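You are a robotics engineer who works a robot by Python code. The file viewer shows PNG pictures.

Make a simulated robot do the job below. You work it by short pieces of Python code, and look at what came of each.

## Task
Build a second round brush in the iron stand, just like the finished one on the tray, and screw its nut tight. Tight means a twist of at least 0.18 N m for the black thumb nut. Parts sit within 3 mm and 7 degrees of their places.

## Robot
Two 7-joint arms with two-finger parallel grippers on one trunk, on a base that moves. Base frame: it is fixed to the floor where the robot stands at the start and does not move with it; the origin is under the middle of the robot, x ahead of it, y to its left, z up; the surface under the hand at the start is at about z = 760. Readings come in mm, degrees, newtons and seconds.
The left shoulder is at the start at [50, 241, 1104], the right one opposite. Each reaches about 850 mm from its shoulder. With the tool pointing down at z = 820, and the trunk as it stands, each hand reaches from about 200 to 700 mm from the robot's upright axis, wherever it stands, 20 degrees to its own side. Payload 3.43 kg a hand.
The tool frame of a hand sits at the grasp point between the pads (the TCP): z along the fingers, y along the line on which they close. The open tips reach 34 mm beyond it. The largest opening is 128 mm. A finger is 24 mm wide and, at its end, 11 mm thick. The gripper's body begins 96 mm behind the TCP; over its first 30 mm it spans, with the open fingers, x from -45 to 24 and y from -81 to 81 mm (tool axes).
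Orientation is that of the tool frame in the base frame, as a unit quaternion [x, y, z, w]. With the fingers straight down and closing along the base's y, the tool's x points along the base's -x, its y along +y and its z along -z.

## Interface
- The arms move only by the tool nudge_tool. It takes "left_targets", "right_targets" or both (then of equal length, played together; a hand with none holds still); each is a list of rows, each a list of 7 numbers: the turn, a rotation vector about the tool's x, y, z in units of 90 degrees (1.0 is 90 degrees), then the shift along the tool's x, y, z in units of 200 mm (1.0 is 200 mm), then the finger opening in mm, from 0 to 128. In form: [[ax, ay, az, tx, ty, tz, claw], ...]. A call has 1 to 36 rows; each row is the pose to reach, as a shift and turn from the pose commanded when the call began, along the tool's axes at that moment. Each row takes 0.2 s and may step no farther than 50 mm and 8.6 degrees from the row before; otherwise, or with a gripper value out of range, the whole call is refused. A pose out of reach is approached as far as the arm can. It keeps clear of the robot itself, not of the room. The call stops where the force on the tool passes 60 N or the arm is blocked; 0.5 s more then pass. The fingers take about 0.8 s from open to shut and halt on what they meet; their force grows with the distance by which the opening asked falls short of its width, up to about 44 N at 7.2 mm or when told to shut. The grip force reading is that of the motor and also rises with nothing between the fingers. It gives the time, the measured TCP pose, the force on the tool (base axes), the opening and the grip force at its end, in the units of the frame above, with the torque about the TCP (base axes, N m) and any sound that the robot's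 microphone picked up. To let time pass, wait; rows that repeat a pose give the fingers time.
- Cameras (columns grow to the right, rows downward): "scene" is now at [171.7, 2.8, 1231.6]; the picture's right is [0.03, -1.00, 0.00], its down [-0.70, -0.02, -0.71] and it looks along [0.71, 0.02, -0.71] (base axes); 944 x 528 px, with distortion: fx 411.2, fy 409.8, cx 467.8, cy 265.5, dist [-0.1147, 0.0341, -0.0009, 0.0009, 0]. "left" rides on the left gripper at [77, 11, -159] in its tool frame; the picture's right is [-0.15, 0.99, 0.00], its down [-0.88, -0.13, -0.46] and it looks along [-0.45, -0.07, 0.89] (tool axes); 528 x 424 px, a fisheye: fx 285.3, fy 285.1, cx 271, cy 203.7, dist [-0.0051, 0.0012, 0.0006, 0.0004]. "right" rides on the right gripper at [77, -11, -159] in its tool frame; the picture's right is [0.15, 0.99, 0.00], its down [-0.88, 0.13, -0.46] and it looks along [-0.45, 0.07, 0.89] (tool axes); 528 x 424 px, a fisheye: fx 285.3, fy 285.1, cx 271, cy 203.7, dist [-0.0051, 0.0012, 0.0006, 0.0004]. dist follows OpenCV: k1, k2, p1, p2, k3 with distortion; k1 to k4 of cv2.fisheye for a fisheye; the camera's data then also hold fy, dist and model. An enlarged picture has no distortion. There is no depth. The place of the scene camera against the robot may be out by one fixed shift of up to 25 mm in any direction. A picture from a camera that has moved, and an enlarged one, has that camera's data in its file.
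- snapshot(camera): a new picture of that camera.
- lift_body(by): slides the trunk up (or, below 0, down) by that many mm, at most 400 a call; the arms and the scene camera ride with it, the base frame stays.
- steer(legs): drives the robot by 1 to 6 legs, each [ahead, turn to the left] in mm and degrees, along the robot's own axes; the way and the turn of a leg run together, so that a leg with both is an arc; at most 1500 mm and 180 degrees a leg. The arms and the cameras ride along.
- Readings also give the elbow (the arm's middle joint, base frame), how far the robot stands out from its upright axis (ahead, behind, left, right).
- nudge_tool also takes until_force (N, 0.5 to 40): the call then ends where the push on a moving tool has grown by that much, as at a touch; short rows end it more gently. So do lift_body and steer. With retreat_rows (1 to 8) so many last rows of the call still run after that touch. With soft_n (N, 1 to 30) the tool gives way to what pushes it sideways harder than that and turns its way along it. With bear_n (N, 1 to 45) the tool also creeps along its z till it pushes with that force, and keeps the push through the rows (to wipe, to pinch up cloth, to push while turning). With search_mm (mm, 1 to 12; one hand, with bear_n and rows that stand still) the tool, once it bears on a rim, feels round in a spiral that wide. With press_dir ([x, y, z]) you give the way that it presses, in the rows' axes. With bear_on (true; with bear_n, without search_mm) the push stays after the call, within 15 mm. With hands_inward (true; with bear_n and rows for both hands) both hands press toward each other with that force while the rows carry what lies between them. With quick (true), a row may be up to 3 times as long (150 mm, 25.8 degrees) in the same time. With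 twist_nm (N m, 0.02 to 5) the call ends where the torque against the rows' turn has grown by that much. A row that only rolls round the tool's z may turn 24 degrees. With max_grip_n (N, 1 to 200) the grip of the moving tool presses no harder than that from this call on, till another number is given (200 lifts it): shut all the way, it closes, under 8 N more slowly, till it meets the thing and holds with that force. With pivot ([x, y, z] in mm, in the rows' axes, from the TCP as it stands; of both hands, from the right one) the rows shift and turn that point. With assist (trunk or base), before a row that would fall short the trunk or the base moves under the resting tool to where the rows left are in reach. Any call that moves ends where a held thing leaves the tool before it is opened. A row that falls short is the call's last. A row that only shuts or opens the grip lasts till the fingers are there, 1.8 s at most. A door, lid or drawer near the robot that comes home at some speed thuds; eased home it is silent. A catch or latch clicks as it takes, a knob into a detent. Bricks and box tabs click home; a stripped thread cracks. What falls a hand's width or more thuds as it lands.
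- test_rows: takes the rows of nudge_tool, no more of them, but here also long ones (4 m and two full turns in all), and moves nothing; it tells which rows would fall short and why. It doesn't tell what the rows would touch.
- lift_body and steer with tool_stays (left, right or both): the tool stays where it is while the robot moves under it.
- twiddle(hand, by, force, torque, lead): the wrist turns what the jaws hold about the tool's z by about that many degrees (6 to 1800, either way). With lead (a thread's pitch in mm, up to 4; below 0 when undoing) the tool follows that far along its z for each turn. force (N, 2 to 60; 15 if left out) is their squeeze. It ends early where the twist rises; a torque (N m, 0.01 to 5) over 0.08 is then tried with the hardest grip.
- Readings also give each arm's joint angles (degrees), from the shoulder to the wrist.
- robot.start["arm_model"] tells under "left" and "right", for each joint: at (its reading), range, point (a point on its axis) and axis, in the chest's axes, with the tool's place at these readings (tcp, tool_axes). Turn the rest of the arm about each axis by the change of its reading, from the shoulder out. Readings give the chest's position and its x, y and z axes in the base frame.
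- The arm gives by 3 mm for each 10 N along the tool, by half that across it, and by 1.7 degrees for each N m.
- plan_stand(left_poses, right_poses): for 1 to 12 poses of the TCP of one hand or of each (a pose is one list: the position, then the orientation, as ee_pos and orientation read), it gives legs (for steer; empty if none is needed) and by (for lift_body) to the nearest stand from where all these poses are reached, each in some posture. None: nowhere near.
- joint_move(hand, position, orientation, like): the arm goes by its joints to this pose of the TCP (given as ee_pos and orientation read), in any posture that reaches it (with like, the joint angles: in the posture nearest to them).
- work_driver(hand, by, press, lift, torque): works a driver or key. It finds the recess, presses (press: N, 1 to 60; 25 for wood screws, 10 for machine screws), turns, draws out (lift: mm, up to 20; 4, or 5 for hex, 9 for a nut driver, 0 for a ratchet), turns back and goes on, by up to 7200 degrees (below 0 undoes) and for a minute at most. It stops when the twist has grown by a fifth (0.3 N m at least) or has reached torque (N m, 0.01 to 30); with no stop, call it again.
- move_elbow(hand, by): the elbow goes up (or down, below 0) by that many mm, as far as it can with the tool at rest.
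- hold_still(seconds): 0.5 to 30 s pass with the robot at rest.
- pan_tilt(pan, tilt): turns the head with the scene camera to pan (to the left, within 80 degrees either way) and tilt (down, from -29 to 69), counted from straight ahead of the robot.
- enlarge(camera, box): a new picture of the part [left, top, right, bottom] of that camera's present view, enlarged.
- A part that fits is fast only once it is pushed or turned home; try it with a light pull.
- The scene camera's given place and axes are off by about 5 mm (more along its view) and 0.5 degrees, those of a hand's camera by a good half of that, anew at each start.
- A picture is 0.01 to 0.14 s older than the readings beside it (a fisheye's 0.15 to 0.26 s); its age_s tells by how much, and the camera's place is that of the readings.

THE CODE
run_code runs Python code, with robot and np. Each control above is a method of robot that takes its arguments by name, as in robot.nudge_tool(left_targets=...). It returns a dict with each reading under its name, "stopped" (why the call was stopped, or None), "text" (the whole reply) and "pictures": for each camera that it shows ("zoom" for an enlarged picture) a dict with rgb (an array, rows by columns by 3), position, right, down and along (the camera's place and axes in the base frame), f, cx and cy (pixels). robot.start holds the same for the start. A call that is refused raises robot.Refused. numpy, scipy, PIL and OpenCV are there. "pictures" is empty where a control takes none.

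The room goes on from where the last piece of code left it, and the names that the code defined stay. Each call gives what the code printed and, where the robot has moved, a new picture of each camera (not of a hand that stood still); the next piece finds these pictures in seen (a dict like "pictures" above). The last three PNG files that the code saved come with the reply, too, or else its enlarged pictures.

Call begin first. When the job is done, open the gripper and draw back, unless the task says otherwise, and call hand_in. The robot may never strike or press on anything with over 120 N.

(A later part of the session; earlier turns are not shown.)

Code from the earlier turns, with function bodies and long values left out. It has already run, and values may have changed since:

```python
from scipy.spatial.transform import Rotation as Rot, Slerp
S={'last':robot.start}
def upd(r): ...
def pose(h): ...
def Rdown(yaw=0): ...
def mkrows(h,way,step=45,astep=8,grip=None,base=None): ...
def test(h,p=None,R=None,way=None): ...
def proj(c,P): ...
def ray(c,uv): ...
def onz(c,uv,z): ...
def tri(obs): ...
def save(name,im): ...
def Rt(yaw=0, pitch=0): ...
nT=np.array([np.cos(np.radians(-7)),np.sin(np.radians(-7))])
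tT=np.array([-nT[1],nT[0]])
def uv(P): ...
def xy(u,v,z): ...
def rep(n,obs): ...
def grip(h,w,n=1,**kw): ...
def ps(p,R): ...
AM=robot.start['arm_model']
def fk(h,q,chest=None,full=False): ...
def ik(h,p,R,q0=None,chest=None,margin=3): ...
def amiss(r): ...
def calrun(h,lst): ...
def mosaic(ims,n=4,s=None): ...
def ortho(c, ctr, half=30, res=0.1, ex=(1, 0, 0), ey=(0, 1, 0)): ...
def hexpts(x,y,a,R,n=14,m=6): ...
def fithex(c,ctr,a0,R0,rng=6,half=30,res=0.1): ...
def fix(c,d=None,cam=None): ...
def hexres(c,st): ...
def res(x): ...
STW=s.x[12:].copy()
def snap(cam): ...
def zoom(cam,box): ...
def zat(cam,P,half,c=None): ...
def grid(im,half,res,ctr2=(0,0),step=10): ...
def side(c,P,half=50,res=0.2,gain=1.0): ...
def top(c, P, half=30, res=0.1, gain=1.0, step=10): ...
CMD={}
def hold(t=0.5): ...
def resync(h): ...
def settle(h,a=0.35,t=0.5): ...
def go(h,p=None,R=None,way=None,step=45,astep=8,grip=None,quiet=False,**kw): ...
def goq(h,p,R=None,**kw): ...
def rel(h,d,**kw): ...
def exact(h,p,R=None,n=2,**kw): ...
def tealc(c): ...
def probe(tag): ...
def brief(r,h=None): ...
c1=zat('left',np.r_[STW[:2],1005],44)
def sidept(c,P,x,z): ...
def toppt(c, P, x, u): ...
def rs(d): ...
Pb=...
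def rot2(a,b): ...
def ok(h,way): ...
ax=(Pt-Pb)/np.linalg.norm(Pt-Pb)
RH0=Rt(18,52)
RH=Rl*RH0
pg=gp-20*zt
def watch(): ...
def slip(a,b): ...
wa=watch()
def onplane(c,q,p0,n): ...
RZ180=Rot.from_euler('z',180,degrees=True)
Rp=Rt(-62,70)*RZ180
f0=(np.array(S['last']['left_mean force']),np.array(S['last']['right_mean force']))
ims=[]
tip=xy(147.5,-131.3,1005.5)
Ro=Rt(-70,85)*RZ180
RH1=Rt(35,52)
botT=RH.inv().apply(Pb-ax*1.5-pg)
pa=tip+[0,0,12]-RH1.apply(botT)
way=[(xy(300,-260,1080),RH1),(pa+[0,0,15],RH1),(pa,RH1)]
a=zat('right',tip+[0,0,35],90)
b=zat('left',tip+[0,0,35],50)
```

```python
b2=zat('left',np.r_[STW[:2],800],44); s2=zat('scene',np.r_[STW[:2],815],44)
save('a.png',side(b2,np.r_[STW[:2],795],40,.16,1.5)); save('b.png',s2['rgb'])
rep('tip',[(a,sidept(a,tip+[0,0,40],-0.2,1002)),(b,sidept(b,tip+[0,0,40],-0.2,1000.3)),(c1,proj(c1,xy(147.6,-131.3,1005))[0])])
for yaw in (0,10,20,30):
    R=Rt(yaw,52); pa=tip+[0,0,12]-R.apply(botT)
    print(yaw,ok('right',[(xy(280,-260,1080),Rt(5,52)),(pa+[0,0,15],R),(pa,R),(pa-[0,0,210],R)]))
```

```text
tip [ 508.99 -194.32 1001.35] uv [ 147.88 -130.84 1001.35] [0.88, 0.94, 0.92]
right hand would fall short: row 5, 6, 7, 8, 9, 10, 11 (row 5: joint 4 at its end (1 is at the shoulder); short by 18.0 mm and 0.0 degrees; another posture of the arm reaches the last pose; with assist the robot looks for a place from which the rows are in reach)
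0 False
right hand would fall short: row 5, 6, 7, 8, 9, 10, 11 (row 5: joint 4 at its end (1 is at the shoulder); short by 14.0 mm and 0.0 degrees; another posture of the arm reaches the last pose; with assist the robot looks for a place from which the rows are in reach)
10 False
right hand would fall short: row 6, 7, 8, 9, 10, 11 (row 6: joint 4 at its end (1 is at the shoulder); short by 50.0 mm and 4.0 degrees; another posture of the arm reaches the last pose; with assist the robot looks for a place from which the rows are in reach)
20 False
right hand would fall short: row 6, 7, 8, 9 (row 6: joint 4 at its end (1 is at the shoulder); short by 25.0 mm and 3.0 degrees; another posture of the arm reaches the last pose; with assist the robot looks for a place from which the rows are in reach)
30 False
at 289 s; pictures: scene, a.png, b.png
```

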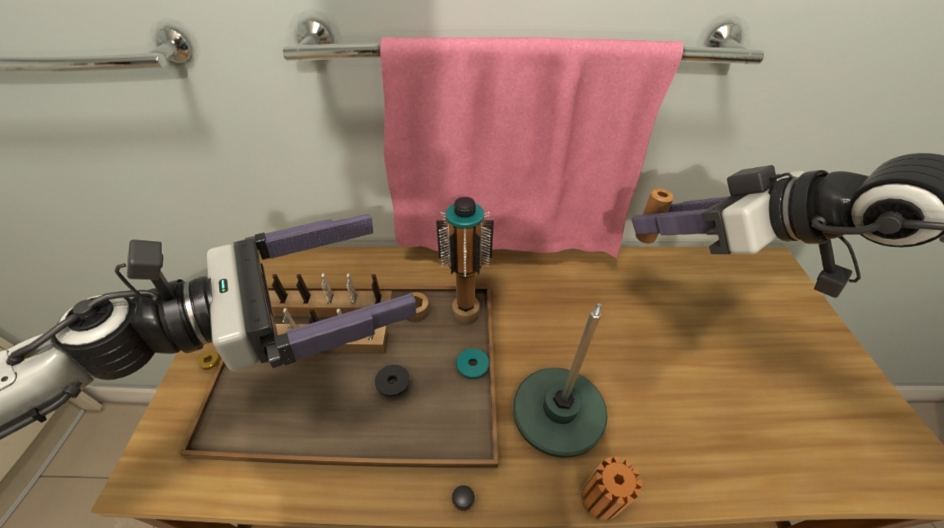

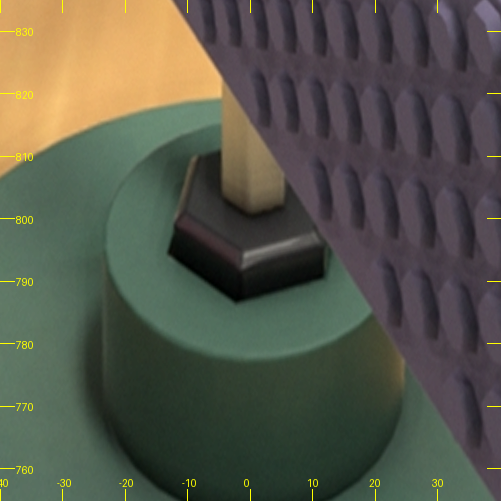

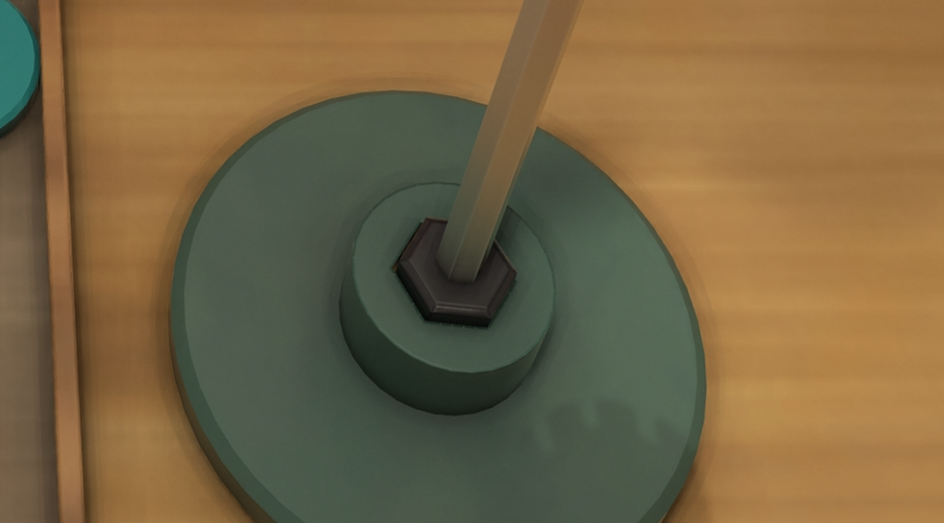

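```python
tip=xy(147.9,-131,1002)
print(S['last']['right_joint angles'])
rng=np.random.default_rng(0)
def ikall(h,p,R,n=14,margin=6):
    rg=np.array(AM[h]['range']); out=[]
    for i in range(n):
        q,e=ik(h,p,R,rg[:,0]+(rg[:,1]-rg[:,0])*rng.uniform(.15,.85,7),margin=margin)
        if e<1: out.append(q)
    return out
for yaw in (30,45,60,75):
    R=Rt(yaw,52); pa=tip+[0,0,12]-R.apply(botT); q=None
    for dz in (15,-60,-130,-210):
        q,e=ik('right',pa+[0,0,dz],R,q); print(yaw,dz,q.round(0),round(e,1),uv(fk('right',q,full=True)[3]).round(0))
```

```text
[96.8, 67.6, -111.7, 104.8, -97.8, 22.7, -172.2]
30 15 [ 147.   62. -144.  141. -112.   30. -129.] 20.2 [-126. -510. 1318.]
30 -60 [ 126.   63. -144.  141. -149.   29. -108.] 18.0 [ -94. -513. 1275.]
30 -130 [  58.   71.  -88.  140. -161.   42. -123.] 0.0 [-121. -527. 1135.]
30 -210 [   5.   57.  -43.  130. -161.   40. -150.] 0.0 [-193. -493. 1019.]
45 15 [ 108.   78. -104.  138.  -95.   38. -167.] 0.0 [-143. -540. 1220.]
45 -60 [  97.   77. -110.  138. -114.   29. -161.] 0.0 [-135. -539. 1202.]
45 -130 [  81.   74. -109.  133. -135.   22. -151.] 0.0 [-121. -533. 1176.]
45 -210 [  60.   69. -100.  123. -155.   17. -142.] 0.0 [-112. -522. 1129.]
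60 15 [ 142.   67. -144.  138.  -94.   22. -169.] 41.0 [-131. -522. 1292.]
60 -60 [ 126.   67. -144.  134. -108.   15. -169.] 29.8 [-107. -521. 1264.]
60 -130 [ 112.   64. -144.  127. -117.    5. -169.] 18.1 [ -81. -514. 1238.]
60 -210 [  98.   57. -144.  114. -139.   -7. -152.] 0.0 [ -45. -495. 1209.]
75 15 [ 139.   63. -144.  138. -101.   18. -169.] 83.0 [-112. -511. 1304.]
75 -60 [ 123.   62. -144.  133. -115.   10. -169.] 69.6 [ -85. -509. 1271.]
75 -130 [ 109.   60. -144.  125. -126.    1. -169.] 56.1 [ -62. -503. 1238.]
75 -210 [  96.   52. -144.  104. -161.  -23. -137.] 18.2 [ -24. -478. 1205.]
at 289 s; pictures: none, as the robot has not moved
```

```python
def drive(legs,**kw):
    r=upd(robot.steer(legs=legs,**kw)); hold(); resync('left'); resync('right'); print(r['robot x, y, heading'],uv(np.r_[r['robot x, y, heading'][:2],0]),r['stopped'])
go('right',xy(310,-275,1060),Rt(5,52))
drive([[-130,0]])
for yaw in (25,18,10):
    RH1=Rt(yaw,52); pa=tip+[0,0,12]-RH1.apply(botT)
    way=[(xy(165,-230,1080),Rt(10,52)),(pa+[0,0,15],RH1),(pa,RH1)]
    if ok('right',way+[(pa-[0,0,210],RH1)]):
        go('right',way=way,step=25); print(yaw,settle('right')); 
        wl=[(xy(170,90,1000),Ro)]
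        if ok('left',wl): go('left',way=wl)
        a=zat('right',tip+[0,0,35],90); b=zat('left',tip+[0,0,35],50)
        save('a.png',np.hstack([side(a,tip+[0,0,40],55,.16,1.3),side(b,tip+[0,0,40],55,.16,1.3)])); print(uv(a['position']),uv(b['position']))
        break
```

```text
right uvz [ 309.5 -273.6 1060.4] yaw 4.8 z [0.788, 0.064, -0.612] F [0.8, -0.4, -0.5] T [-0.01, -0.01, 0.0] w 28.2 g 44.6 |  
[-21.5, 0.1, -7.0] [-402.35   -2.52    0.  ] None
right uvz [ 134.6 -139.8 1060.6] yaw 24.9 z [0.716, 0.332, -0.614] F [-0.4, 0.1, -0.3] T [0.01, 0.0, 0.0] w 28.2 g 44.7 |  
25 (array([ 0.09, -0.66,  0.89]), array([ 0.12, -0.11, -0.15]))
left uvz [ 170.1   90.3 1001.8] yaw 109.9 z [0.339, -0.937, -0.088] F [-0.4, 0.0, 0.3] T [0.0, -0.01, 0.01] w 128.1 g 0.1 |  
[  -3.55 -242.86 1097.99] [  89.32  217.88 1090.91]
at 296 s; pictures: scene, right, left, a.png
```

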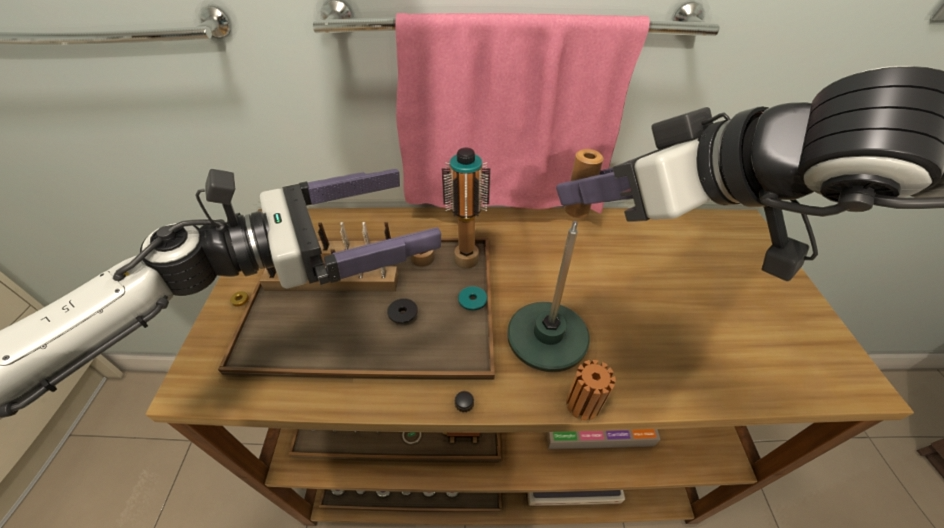

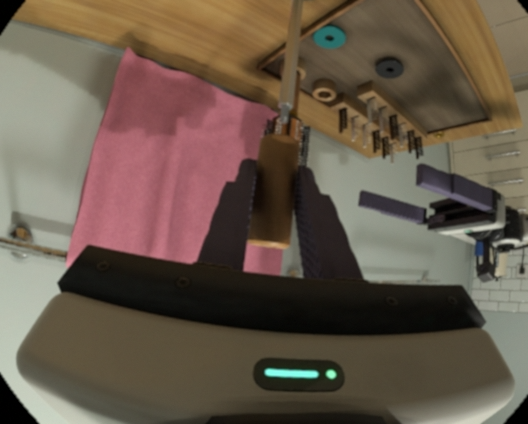

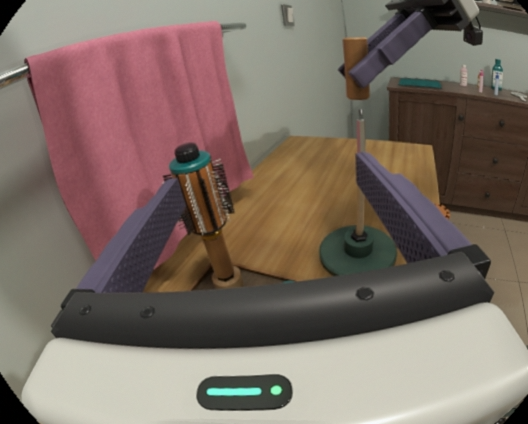

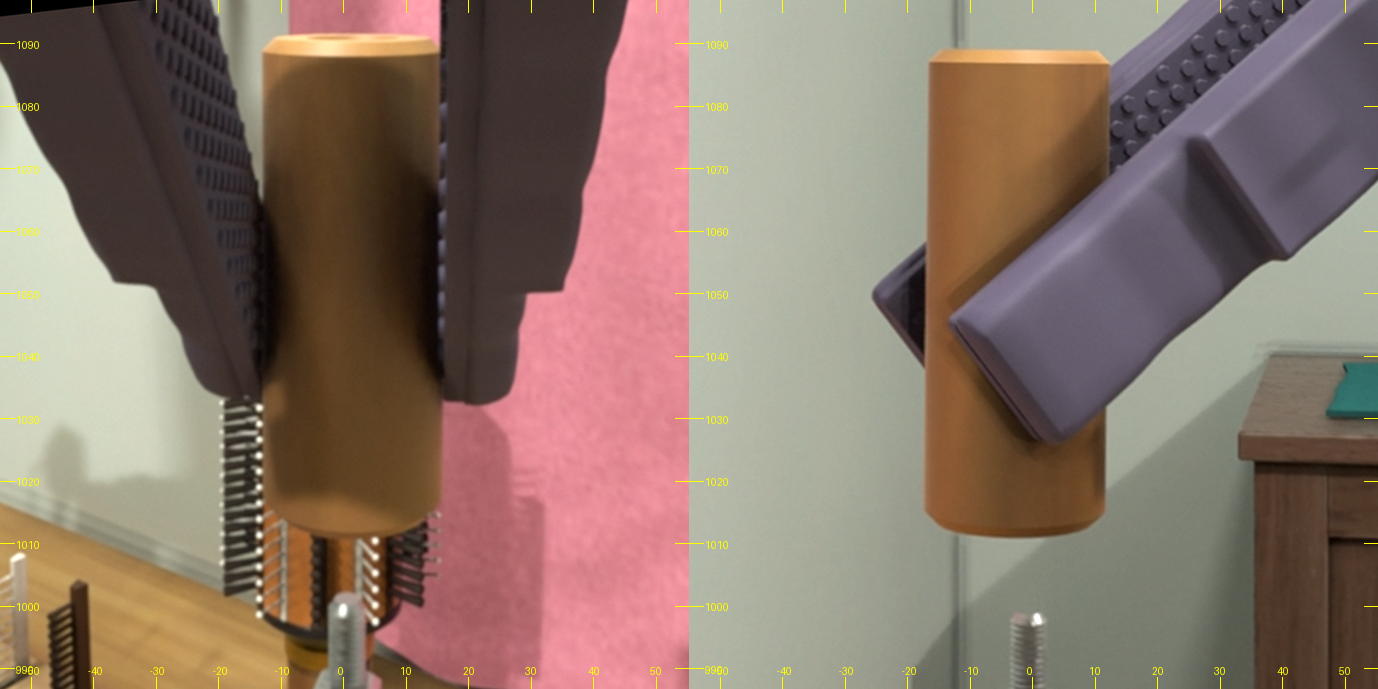

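```python
def duv(du,dv,dz=0): return np.r_[du*nT+dv*tT,dz]
rel('right',duv(-2.1,-0.3,-5),quiet=True); hold()
r=rel('right',[0,0,-40],step=4,until_force=4)
if not r['stopped']: r=rel('right',[0,0,-150],step=5,until_force=4)
if not r['stopped']: r=rel('right',[0,0,-22],step=2,until_force=4)
b=zat('left',np.r_[STW[:2],830],50); save('a.png',side(b,np.r_[STW[:2],835],55,.16,1.3))
```

```text
right uvz [ 134.  -139.2 1015.3] yaw 24.9 z [0.716, 0.332, -0.614] F [0.1, 0.9, -0.1] T [0.01, -0.02, -0.01] w 28.2 g 43.9 |  
right uvz [ 134.6 -140.1  865.5] yaw 24.9 z [0.716, 0.332, -0.614] F [0.2, -0.1, 0.7] T [-0.01, -0.02, -0.01] w 28.2 g 43.7 |  
right uvz [ 134.2 -138.5  852. ] yaw 24.9 z [0.716, 0.332, -0.614] F [-0.7, -0.3, 0.7] T [-0.02, 0.0, -0.06] w 28.2 g 44.2 | stopped in row 10 (right hand): the force on the tool changed by as much as was asked
at 308 s; pictures: scene, right, a.png
```

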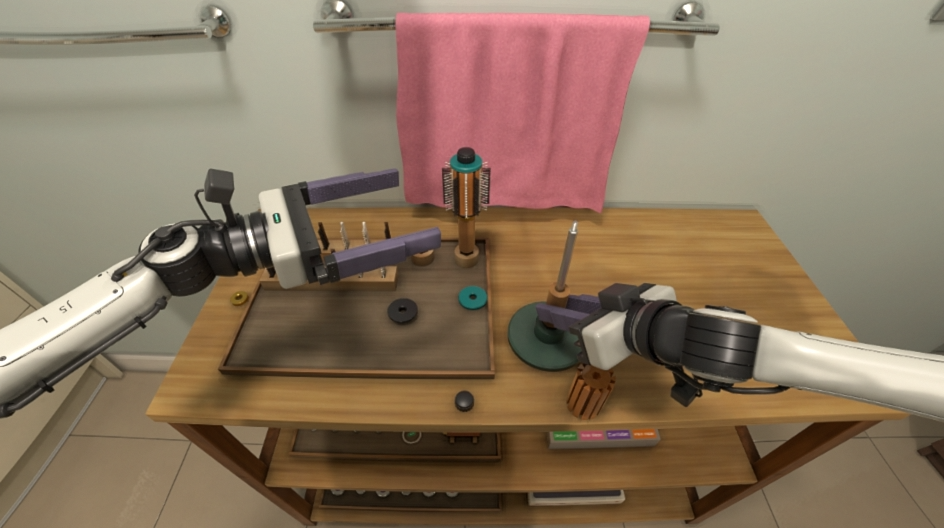

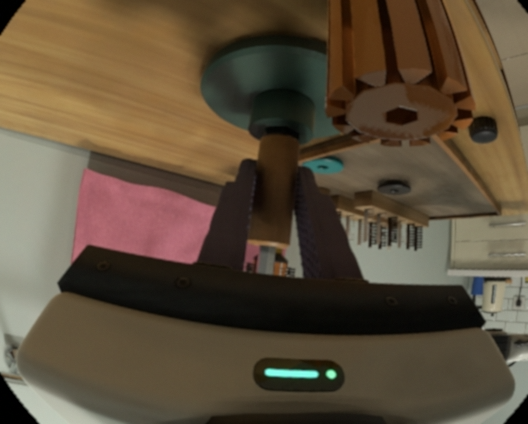

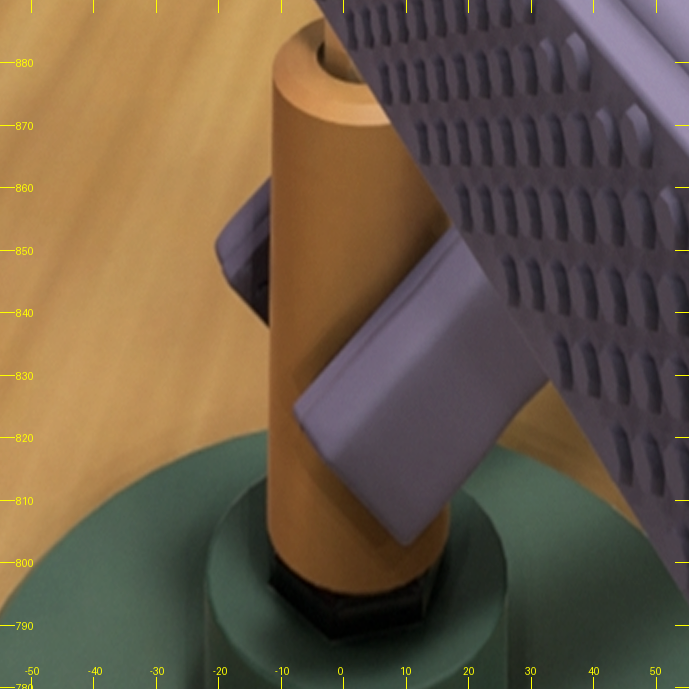

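```python
grip('right',50)
go('right',way=[(CMD['right'][0]-70*RH1.apply([0,0,1])+[0,0,10],None),(xy(60,-330,1000),Rt(0,30))],step=20,quiet=True)
# left: back to fingers-down
R1=Rt(-35,50)
way=[(xy(150,220,1060),R1*RZ180),(None,R1*Rot.from_euler('z',-90,degrees=True)),(None,R1)]
if ok('left',way): go('left',way=way,quiet=True)
ringP=xy(230,405,770)
way=[(xy(160,380,950),Rt(0,10))]
if ok('left',way): go('left',way=way)
g1=zat('left',ringP,44); save('a.png',top(g1,ringP,40,.15))
```

```text
right uvz [ 133.5 -139.6  850.3] yaw 24.9 z [0.716, 0.332, -0.614] F [-0.18, -0.08, 0.05] T [0.0, 0.0, 0.03] w 49.8 g 0.0 |  
left uvz [157.6 381.4 952. ] yaw -0.0 z [0.177, -0.002, -0.984] F [0.0, 0.3, -0.4] T [-0.01, 0.04, 0.03] w 128.1 g 0.0 |
at 322 s; pictures: scene, right, left, a.png
```

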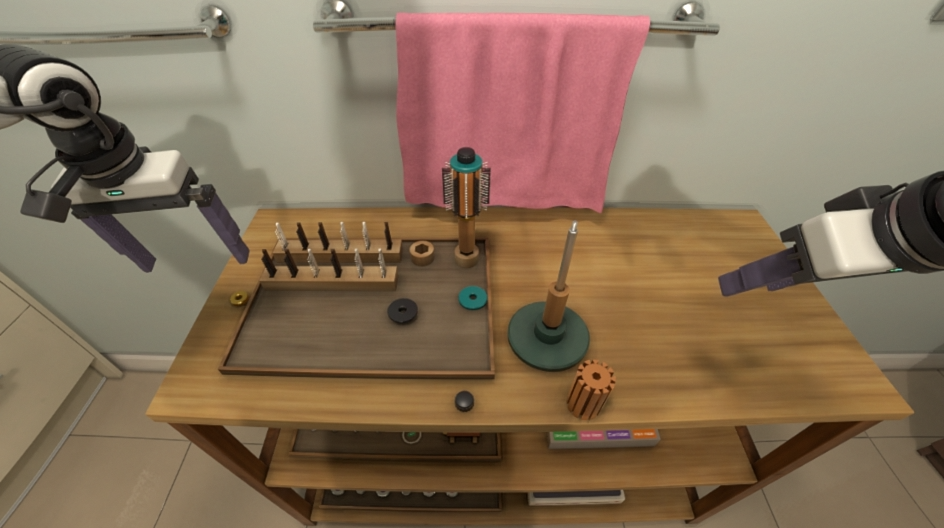

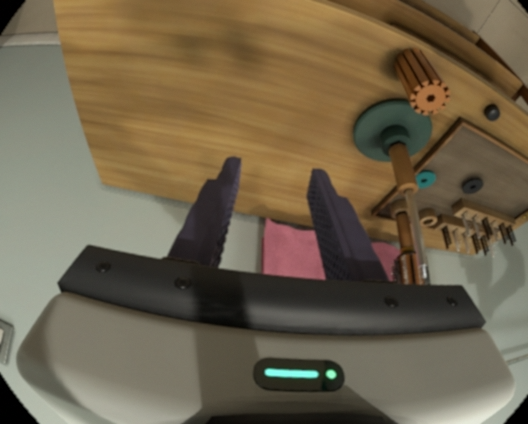

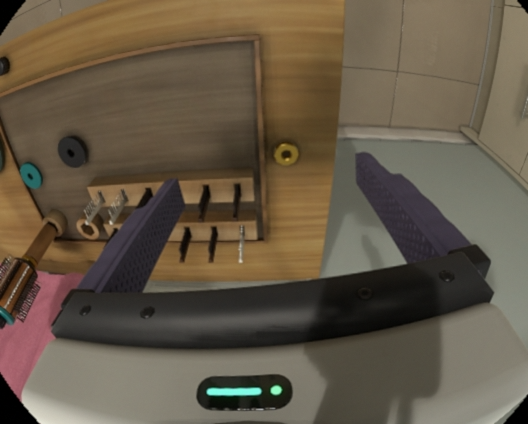

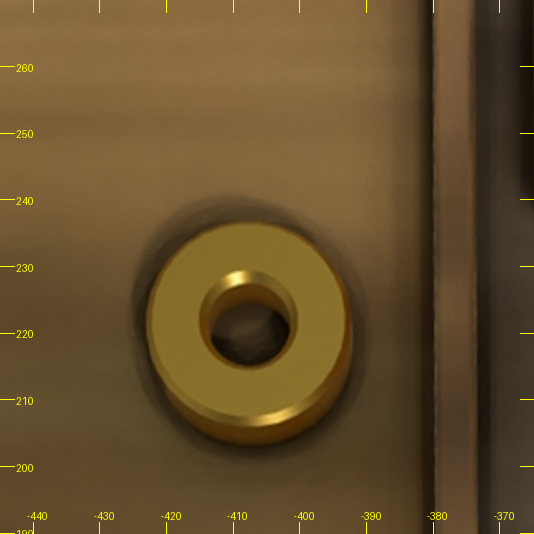

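```python
go('left',xy(110,390,980),Rt(45,0),quiet=True); go('right',xy(20,-430,1000),Rt(0,20),quiet=True)
drive([[122,0]])
ringP=xy(222,407.6,770)
way=[(np.r_[ringP[:2],940],Rt(83,0)),(np.r_[ringP[:2],850],Rt(83,0))]
if ok('left',way+[(np.r_[ringP[:2],795],Rt(83,0))]):
    go('left',way=way,grip=50,step=30); print(settle('left'))
    g2=zat('left',ringP,50); save('a.png',top(g2,ringP,40,.15))
```

```text
[100.1, -9.9, -7.1] [-280.44    2.37    0.  ] None
left uvz [220.2 408.4 850.9] yaw 82.9 z [-0.001, 0.004, -1.0] F [-0.1, 0.1, -0.7] T [0.01, 0.0, 0.0] w 50.1 g 0.1 |  
(array([-1.58,  1.03,  1.  ]), array([ 0.26,  0.23, -0.06]))
at 330 s; pictures: scene, right, left, a.png
```

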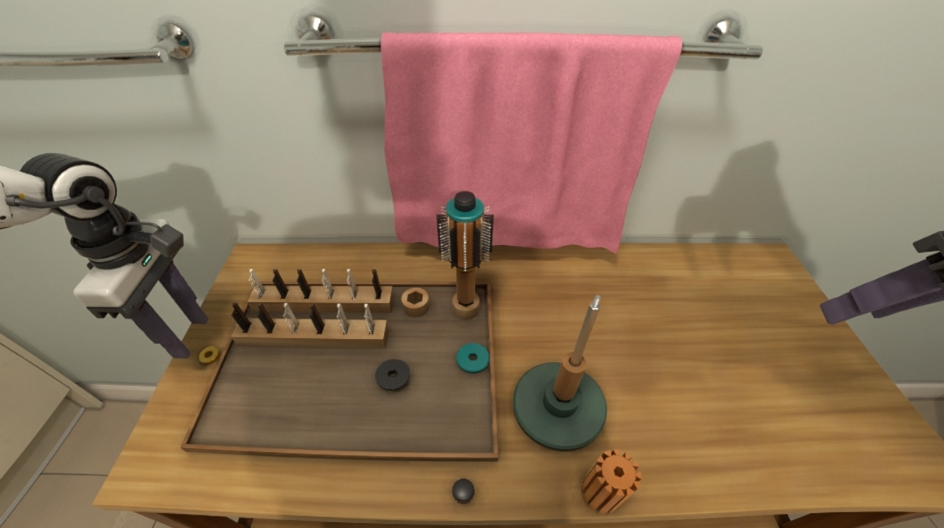

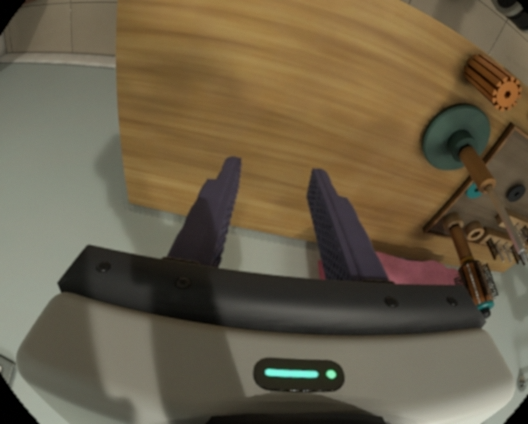

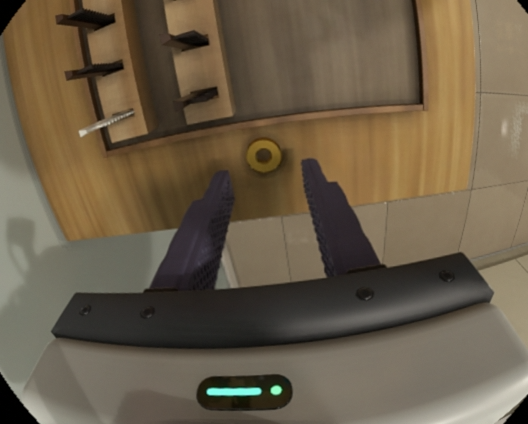

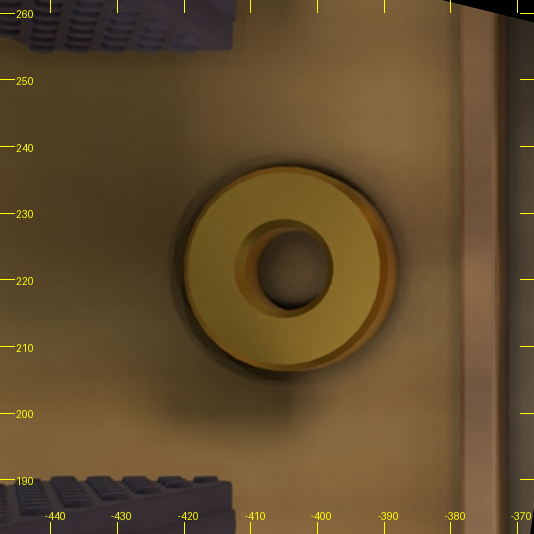

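```python
exact('left',xy(221.7,406,806),Rt(83,0),step=15,until_force=4)
r=rel('left',[0,0,-16],step=1.5,until_force=3); ztab=pose('left')[0][2]-34; print('table',ztab)
rel('left',[0,0,1.2],quiet=True); print(settle('left'))
grip('left',0)
rel('left',[0,0,40],step=10)
g3=zat('left',pose('left')[0]-[0,0,28],50); save('a.png',top(g3,pose('left')[0]-[0,0,28],30,.12))
```

```text
left uvz [220.7 407.3 794.4] yaw 83.0 z [0.001, -0.001, -1.0] F [0.3, -0.1, 0.8] T [-0.01, 0.06, -0.04] w 50.1 g 0.1 | stopped in row 11 (left hand): the force on the tool changed by as much as was asked 
table 760.4
(array([ 0.5, -0.6, -1.4]), array([0., 0., 0.]))
left uvz [221.2 406.6 794.1] yaw 83.0 z [0.004, -0.002, -1.0] F [0.03, -0.12, 0.0] T [-0.02, 0.0, 0.01] w 29.5 g 44.4 |  
left uvz [220.7 405.8 834.1] yaw 83.0 z [0.004, -0.002, -1.0] F [-0.6, 0.9, -0.4] T [0.02, -0.02, 0.01] w 29.5 g 44.0 |
at 339 s; pictures: scene, left, a.png
```

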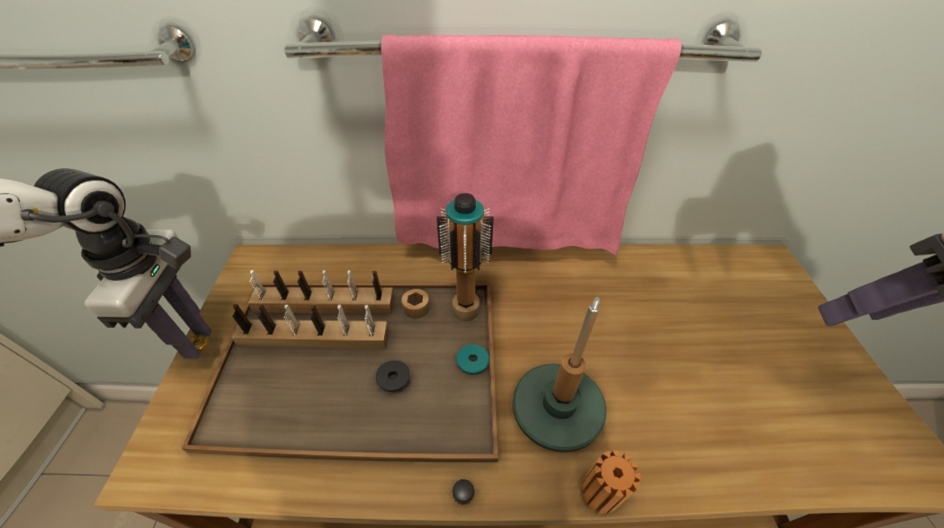

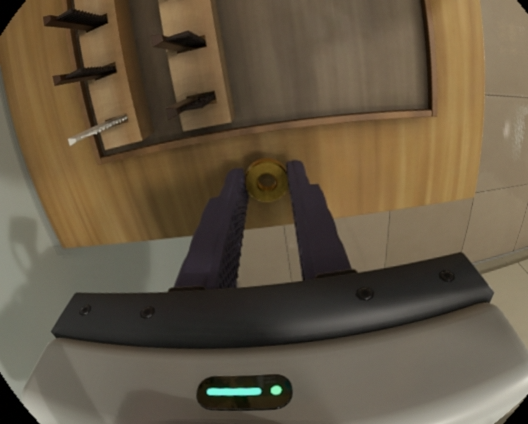

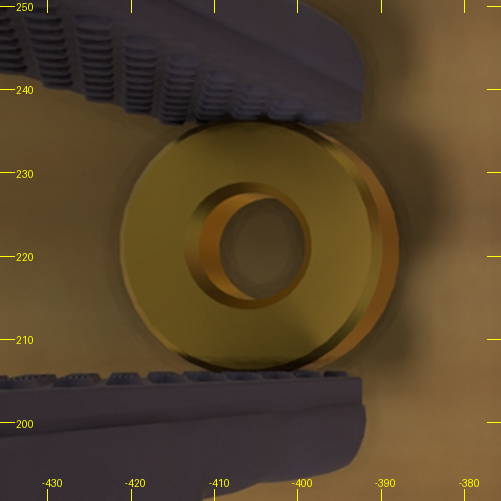

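```python
tip=xy(147.9,-131,1001)
way=[(xy(180,380,950),None),(xy(140,150,1075),Rt(50,0)),(tip+[0,0,70],Rt(30,0))]
assert ok('left',way+[(tip+[0,0,-90],None)])
go('left',way=way,quiet=True)
exact('left',tip+[0,0,42],Rt(30,0),until_force=3); print(settle('left'))
Rob=Rt(20,62)
wr=[(xy(80,-290,990),Rob)]
if ok('right',wr): go('right',way=wr,grip=128)
a=zat('left',tip+[0,0,10],44); b=zat('right',tip+[0,0,10],44)
p=pose('left')[0]; print(uv(p),uv(b['position']))
save('a.png',np.hstack([top(a,p-[0,0,27],25,.1),top(a,tip,25,.1),side(b,tip+[0,0,5],25,.1,1.3)]))
```

```text
(array([-0.59, -0.42,  0.2 ]), array([-0.28,  0.16,  0.27]))
right hand would fall short: row 4 (row 4: joint 4 at its end (1 is at the shoulder); short by 31.0 mm and 9.0 degrees; the last pose is in reach with the trunk moved by -250.0 mm; with assist the robot looks for a place from which the rows are in reach)
[ 147.36 -131.49 1043.2 ] [  15.65 -461.04 1123.01]
at 346 s; pictures: scene, left, a.png
```

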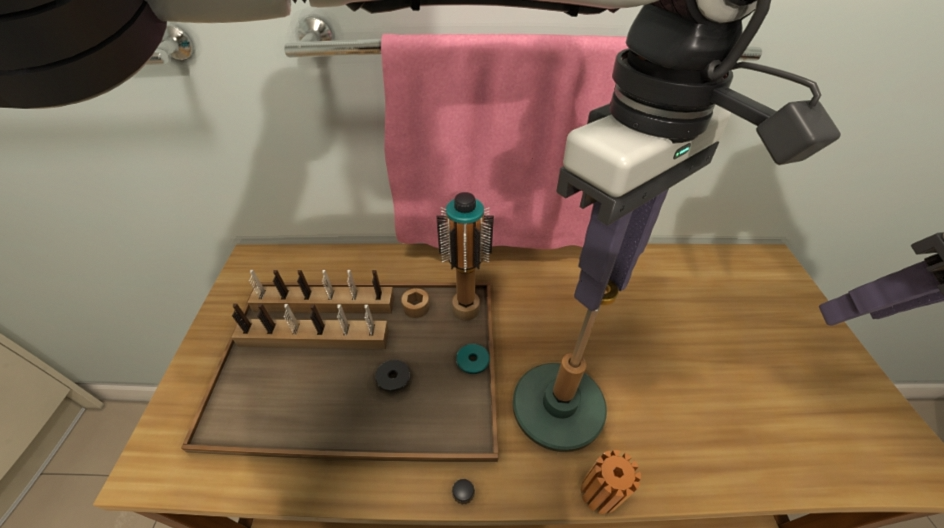

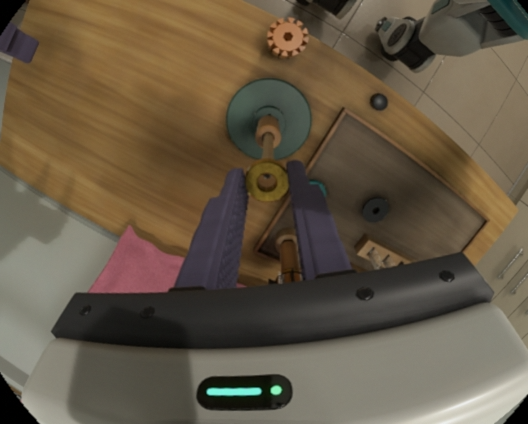

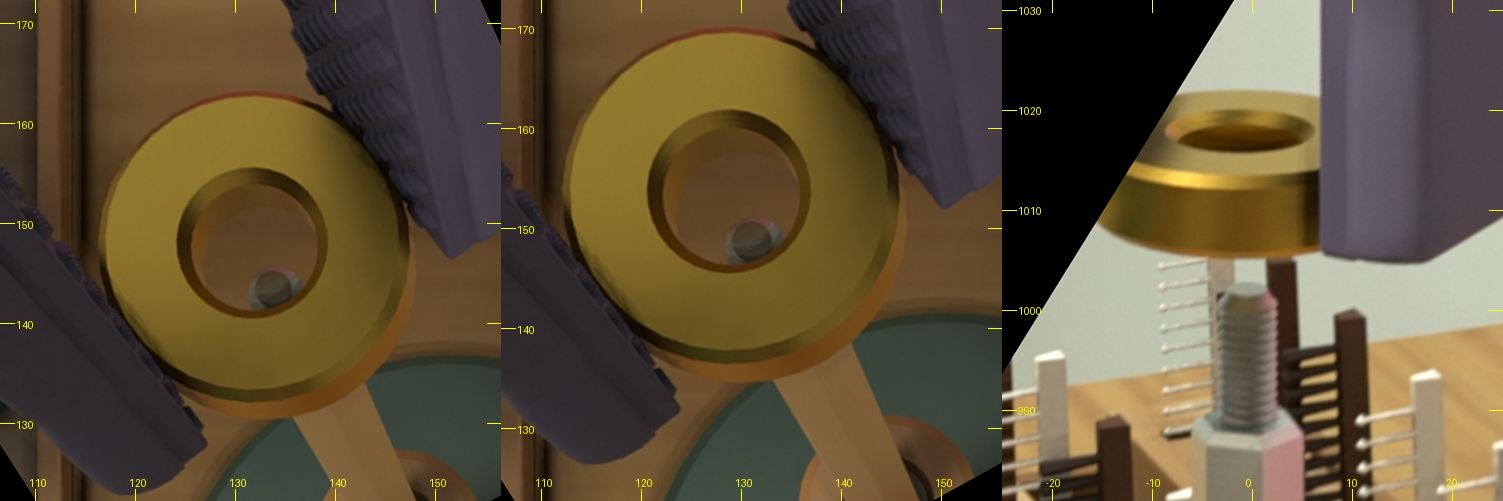

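```python
rel('left',duv(0.6,0.5,-3),quiet=True)
r=rel('left',[0,0,-30],step=3,until_force=4)
if not r['stopped']: r=go('left',np.r_[CMD['left'][0][:2],924],step=5,until_force=4)
if not r['stopped']: r=rel('left',[0,0,-16],step=1.5,until_force=4)
b=zat('right',np.r_[STW[:2],885],44); save('a.png',side(b,np.r_[STW[:2],885],35,.14,1.3))
```

```text
left uvz [ 149.7 -129.5 1010.5] yaw 30.3 z [-0.003, -0.005, -1.0] F [0.1, -0.1, 0.6] T [0.0, 0.03, -0.01] w 29.5 g 44.6 |  
left uvz [ 150.1 -131.5  922.8] yaw 30.3 z [-0.003, -0.005, -1.0] F [0.8, 0.0, 0.0] T [-0.04, -0.01, 0.01] w 29.5 g 43.3 |  
left uvz [ 149.9 -131.5  914.9] yaw 30.1 z [-0.003, -0.005, -1.0] F [-0.7, 0.1, 0.5] T [-0.01, 0.02, 0.01] w 29.5 g 43.9 | stopped in row 9 (left hand): the force on the tool changed by as much as was asked
at 355 s; pictures: scene, left, a.png
```

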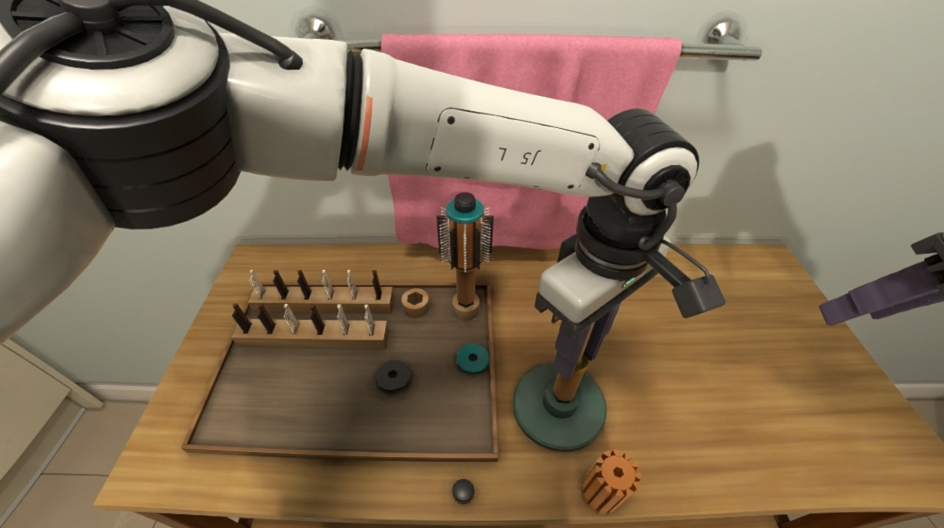

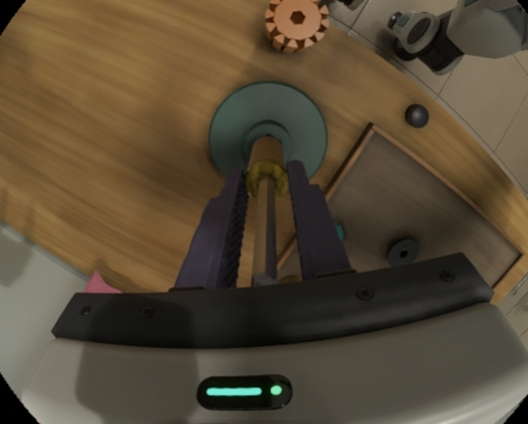

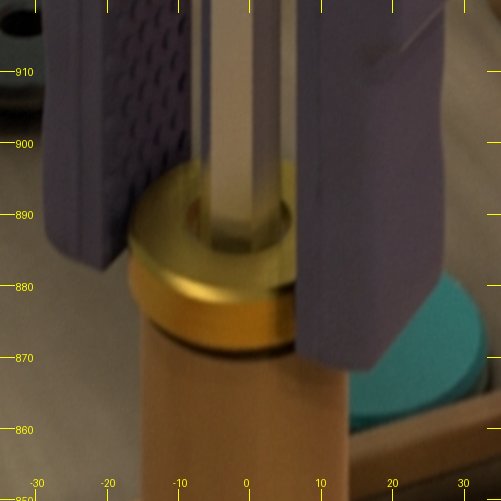

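```python
grip('left',50)
rel('left',[0,0,150],quiet=True)
cP=xy(189.7,104.4,781)
go('left',way=[(xy(170,80,1060),Rt(0,0)),(np.r_[cP[:2],860],Rt(-7,0))],grip=70,quiet=True); print(settle('left'))
g2=zat('left',cP,55); save('a.png',top(g2,cP,40,.15,1.5))
```

```text
left uvz [ 149.8 -131.8  914.8] yaw 30.1 z [-0.001, 0.004, -1.0] F [0.06, 0.05, 0.07] T [0.01, -0.03, 0.02] w 50.3 g 0.2 |  
(array([0.23, 2.03, 1.2 ]), array([ 0.56, -0.26, -0.11]))
at 360 s; pictures: scene, left, a.png
```

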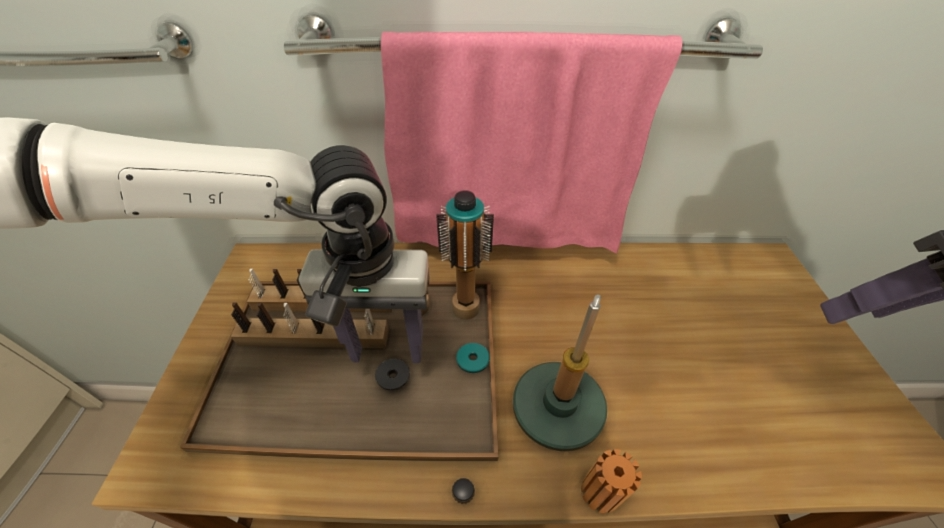

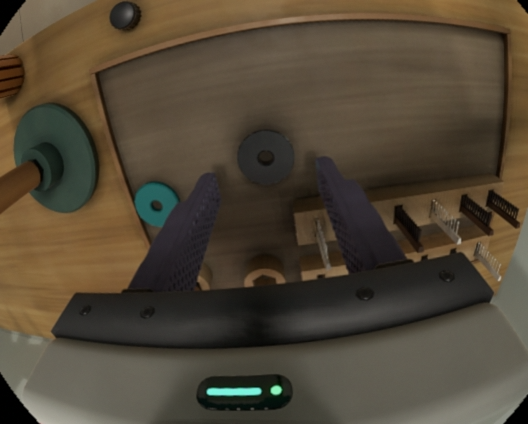

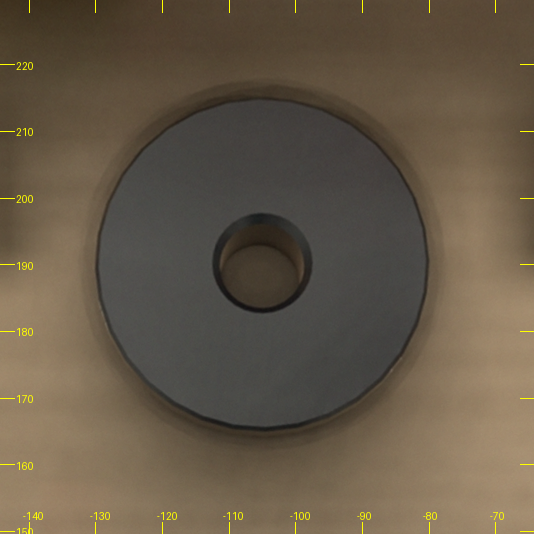

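```python
exact('left',xy(190.2,104.8,812),Rt(-7,0),step=15,until_force=4)
r=rel('left',[0,0,-16],step=1.5,until_force=3); ztray=pose('left')[0][2]-34; print('tray',ztray)
rel('left',[0,0,2.5],quiet=True); print(settle('left'))
grip('left',0); zg=pose('left')[0][2]
rel('left',[0,0,40],step=10,quiet=True)
go('left',way=[(xy(170,70,1075),Rt(20,0)),(tip+[0,0,70],Rt(30,0))],quiet=True,step=35)
exact('left',tip+[0,0,45],Rt(30,0),until_force=3); print(settle('left'))
a=zat('left',tip+[0,0,15],50); b=zat('right',tip+[0,0,10],44)
p=pose('left')[0]; print(uv(p),zg)
save('a.png',np.hstack([top(a,p-[0,0,zg-780],30,.12,1.5),top(a,tip,30,.12,1.5),side(b,tip+[0,0,5],30,.12,1.3)]))
```

```text
left uvz [191.9 104.6 802.7] yaw -7.1 z [0.004, 0.002, -1.0] F [-0.1, 0.0, 0.8] T [-0.01, 0.02, -0.02] w 70.4 g 0.1 | stopped in row 10 (left hand): the force on the tool changed by as much as was asked 
tray 768.7
(array([-0.1, -0.7, -1.3]), array([0., 0., 0.]))
left uvz [192.  103.9 803.9] yaw -7.1 z [0.002, -0.0, -1.0] F [0.07, 0.07, 0.13] T [-0.01, 0.01, -0.04] w 47.4 g 44.0 |  
(array([-0.09, -0.52, -0.5 ]), array([ 0.08,  0.14, -0.09]))
[ 147.87 -131.53 1045.5 ] 803.9
at 376 s; pictures: scene, left, a.png
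```

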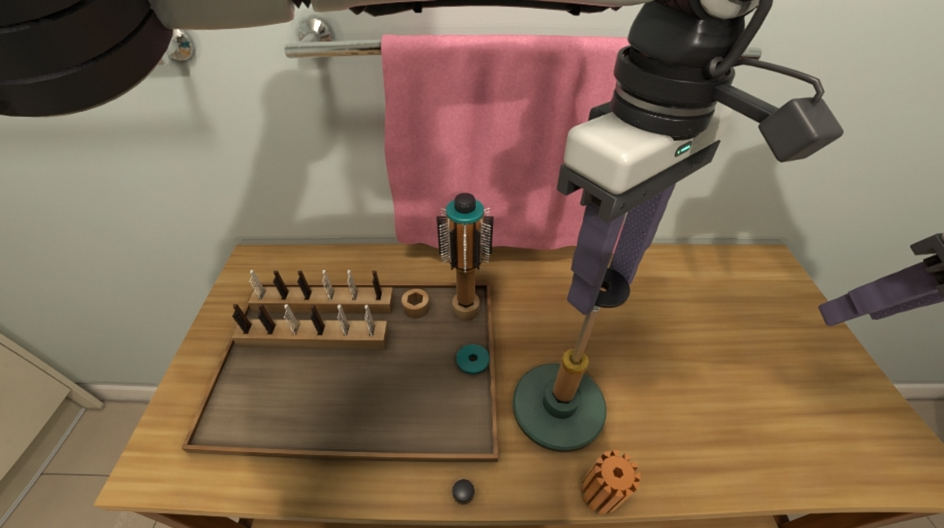

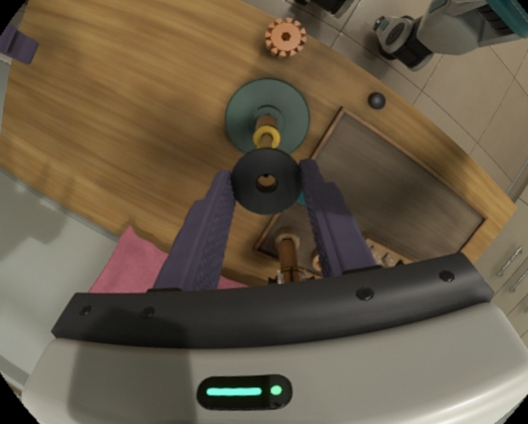

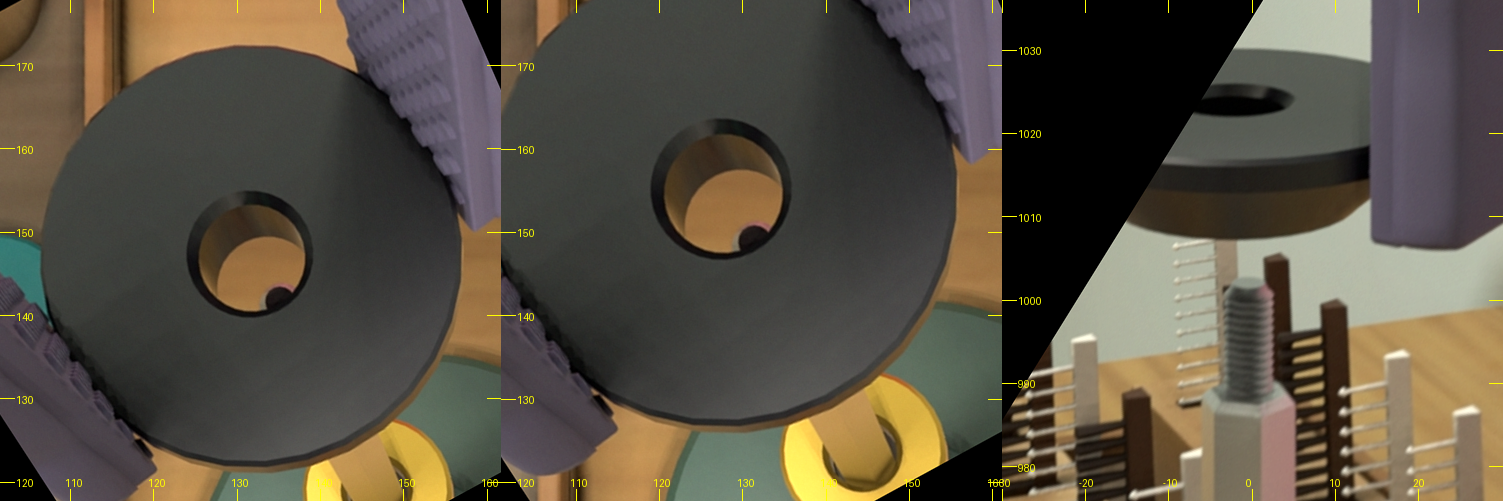

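```python
rel('left',duv(0.9,0.4,-4),quiet=True)
r=rel('left',[0,0,-36],step=3,until_force=4)
if not r['stopped']: r=go('left',np.r_[CMD['left'][0][:2],932],step=5,until_force=4)
if not r['stopped']: r=rel('left',[0,0,-16],step=1.5,until_force=4)
if abs(pose('left')[0][2]-923.5)<3:
    grip('left',68); rel('left',[0,0,140],quiet=True)
b=zat('right',np.r_[STW[:2],885],44); save('a.png',side(b,np.r_[STW[:2],885],35,.14,1.3))
```

```text
left uvz [ 150.1 -130.2 1005.9] yaw 29.9 z [-0.002, 0.001, -1.0] F [0.0, -0.3, 0.0] T [-0.01, -0.01, -0.03] w 47.4 g 44.7 |  
left uvz [ 150.2 -129.2  931.8] yaw 29.9 z [-0.002, 0.001, -1.0] F [-0.2, -0.3, -0.4] T [0.01, 0.01, -0.02] w 47.4 g 44.0 |  
left uvz [ 148.7 -129.7  924.4] yaw 29.9 z [-0.002, 0.001, -1.0] F [-0.6, 0.5, 0.5] T [-0.02, 0.0, -0.02] w 47.4 g 44.1 | stopped in row 9 (left hand): the force on the tool changed by as much as was asked 
left uvz [ 148.6 -129.6  924.4] yaw 29.9 z [-0.002, 0.001, -1.0] F [0.11, 0.04, 0.34] T [-0.01, 0.03, 0.02] w 68.2 g 0.1 |
at 387 s; pictures: scene, left, a.png
```

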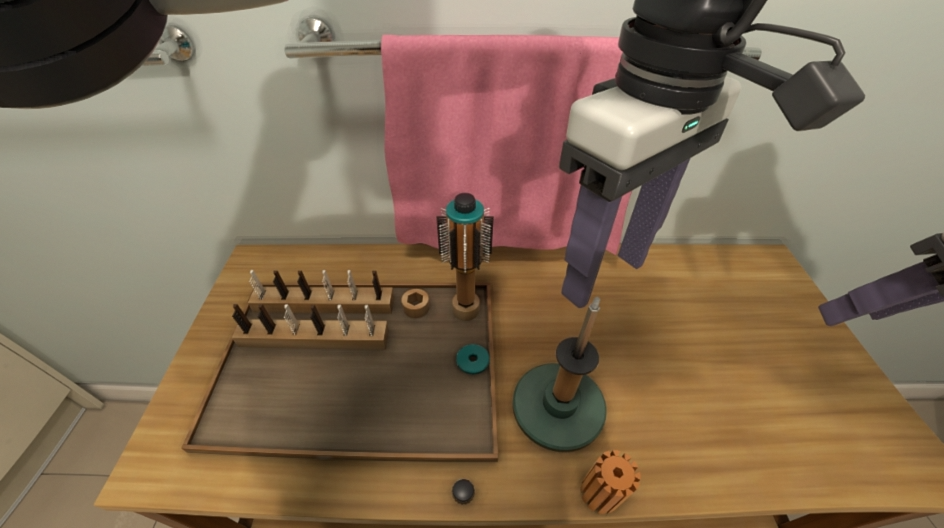

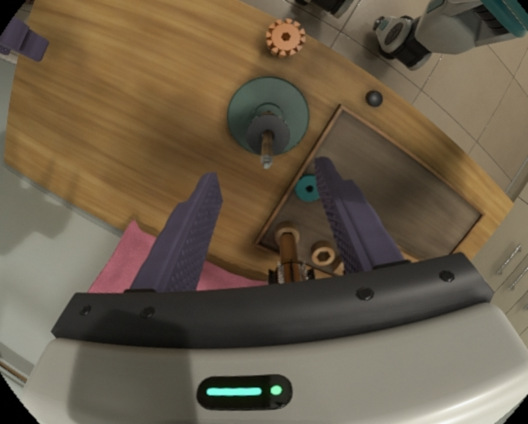

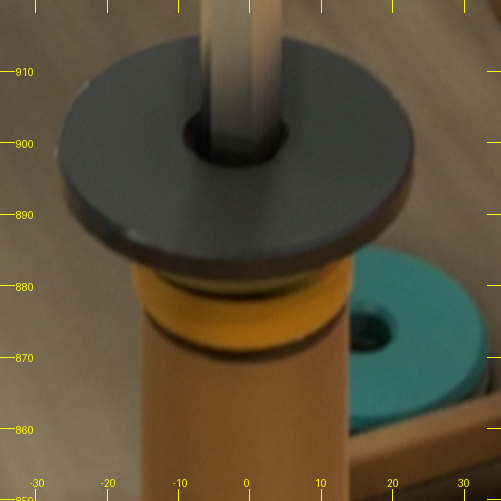

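```python
go('left',way=[(xy(150,80,1070),Rt(0,0)),(xy(150,250,1040),Rt(-7,0))],quiet=True)
bP=xy(28,-170,840); BV=[]
for p,R in [(xy(70,-300,960),Rt(10,10)),(xy(60,-215,910),Rt(10,0)),(xy(28,-170,900),Rt(-7,0)),(xy(28,-170,900),Rt(-60,0)),(xy(28,-170,900),Rt(-120,0)),(xy(28,-170,900),Rt(-180,0))]:
    if not ok('right',[(p,R)]): continue
    r=goq('right',p,R,grip=100); settle('right'); BV.append(zat('right',bP,48))
    if r['stopped']: break
save('a.png',mosaic([top(c,bP,32,.128,1.1) for c in BV],3))
```

```text
at 401 s; pictures: scene, right, left, a.png
```

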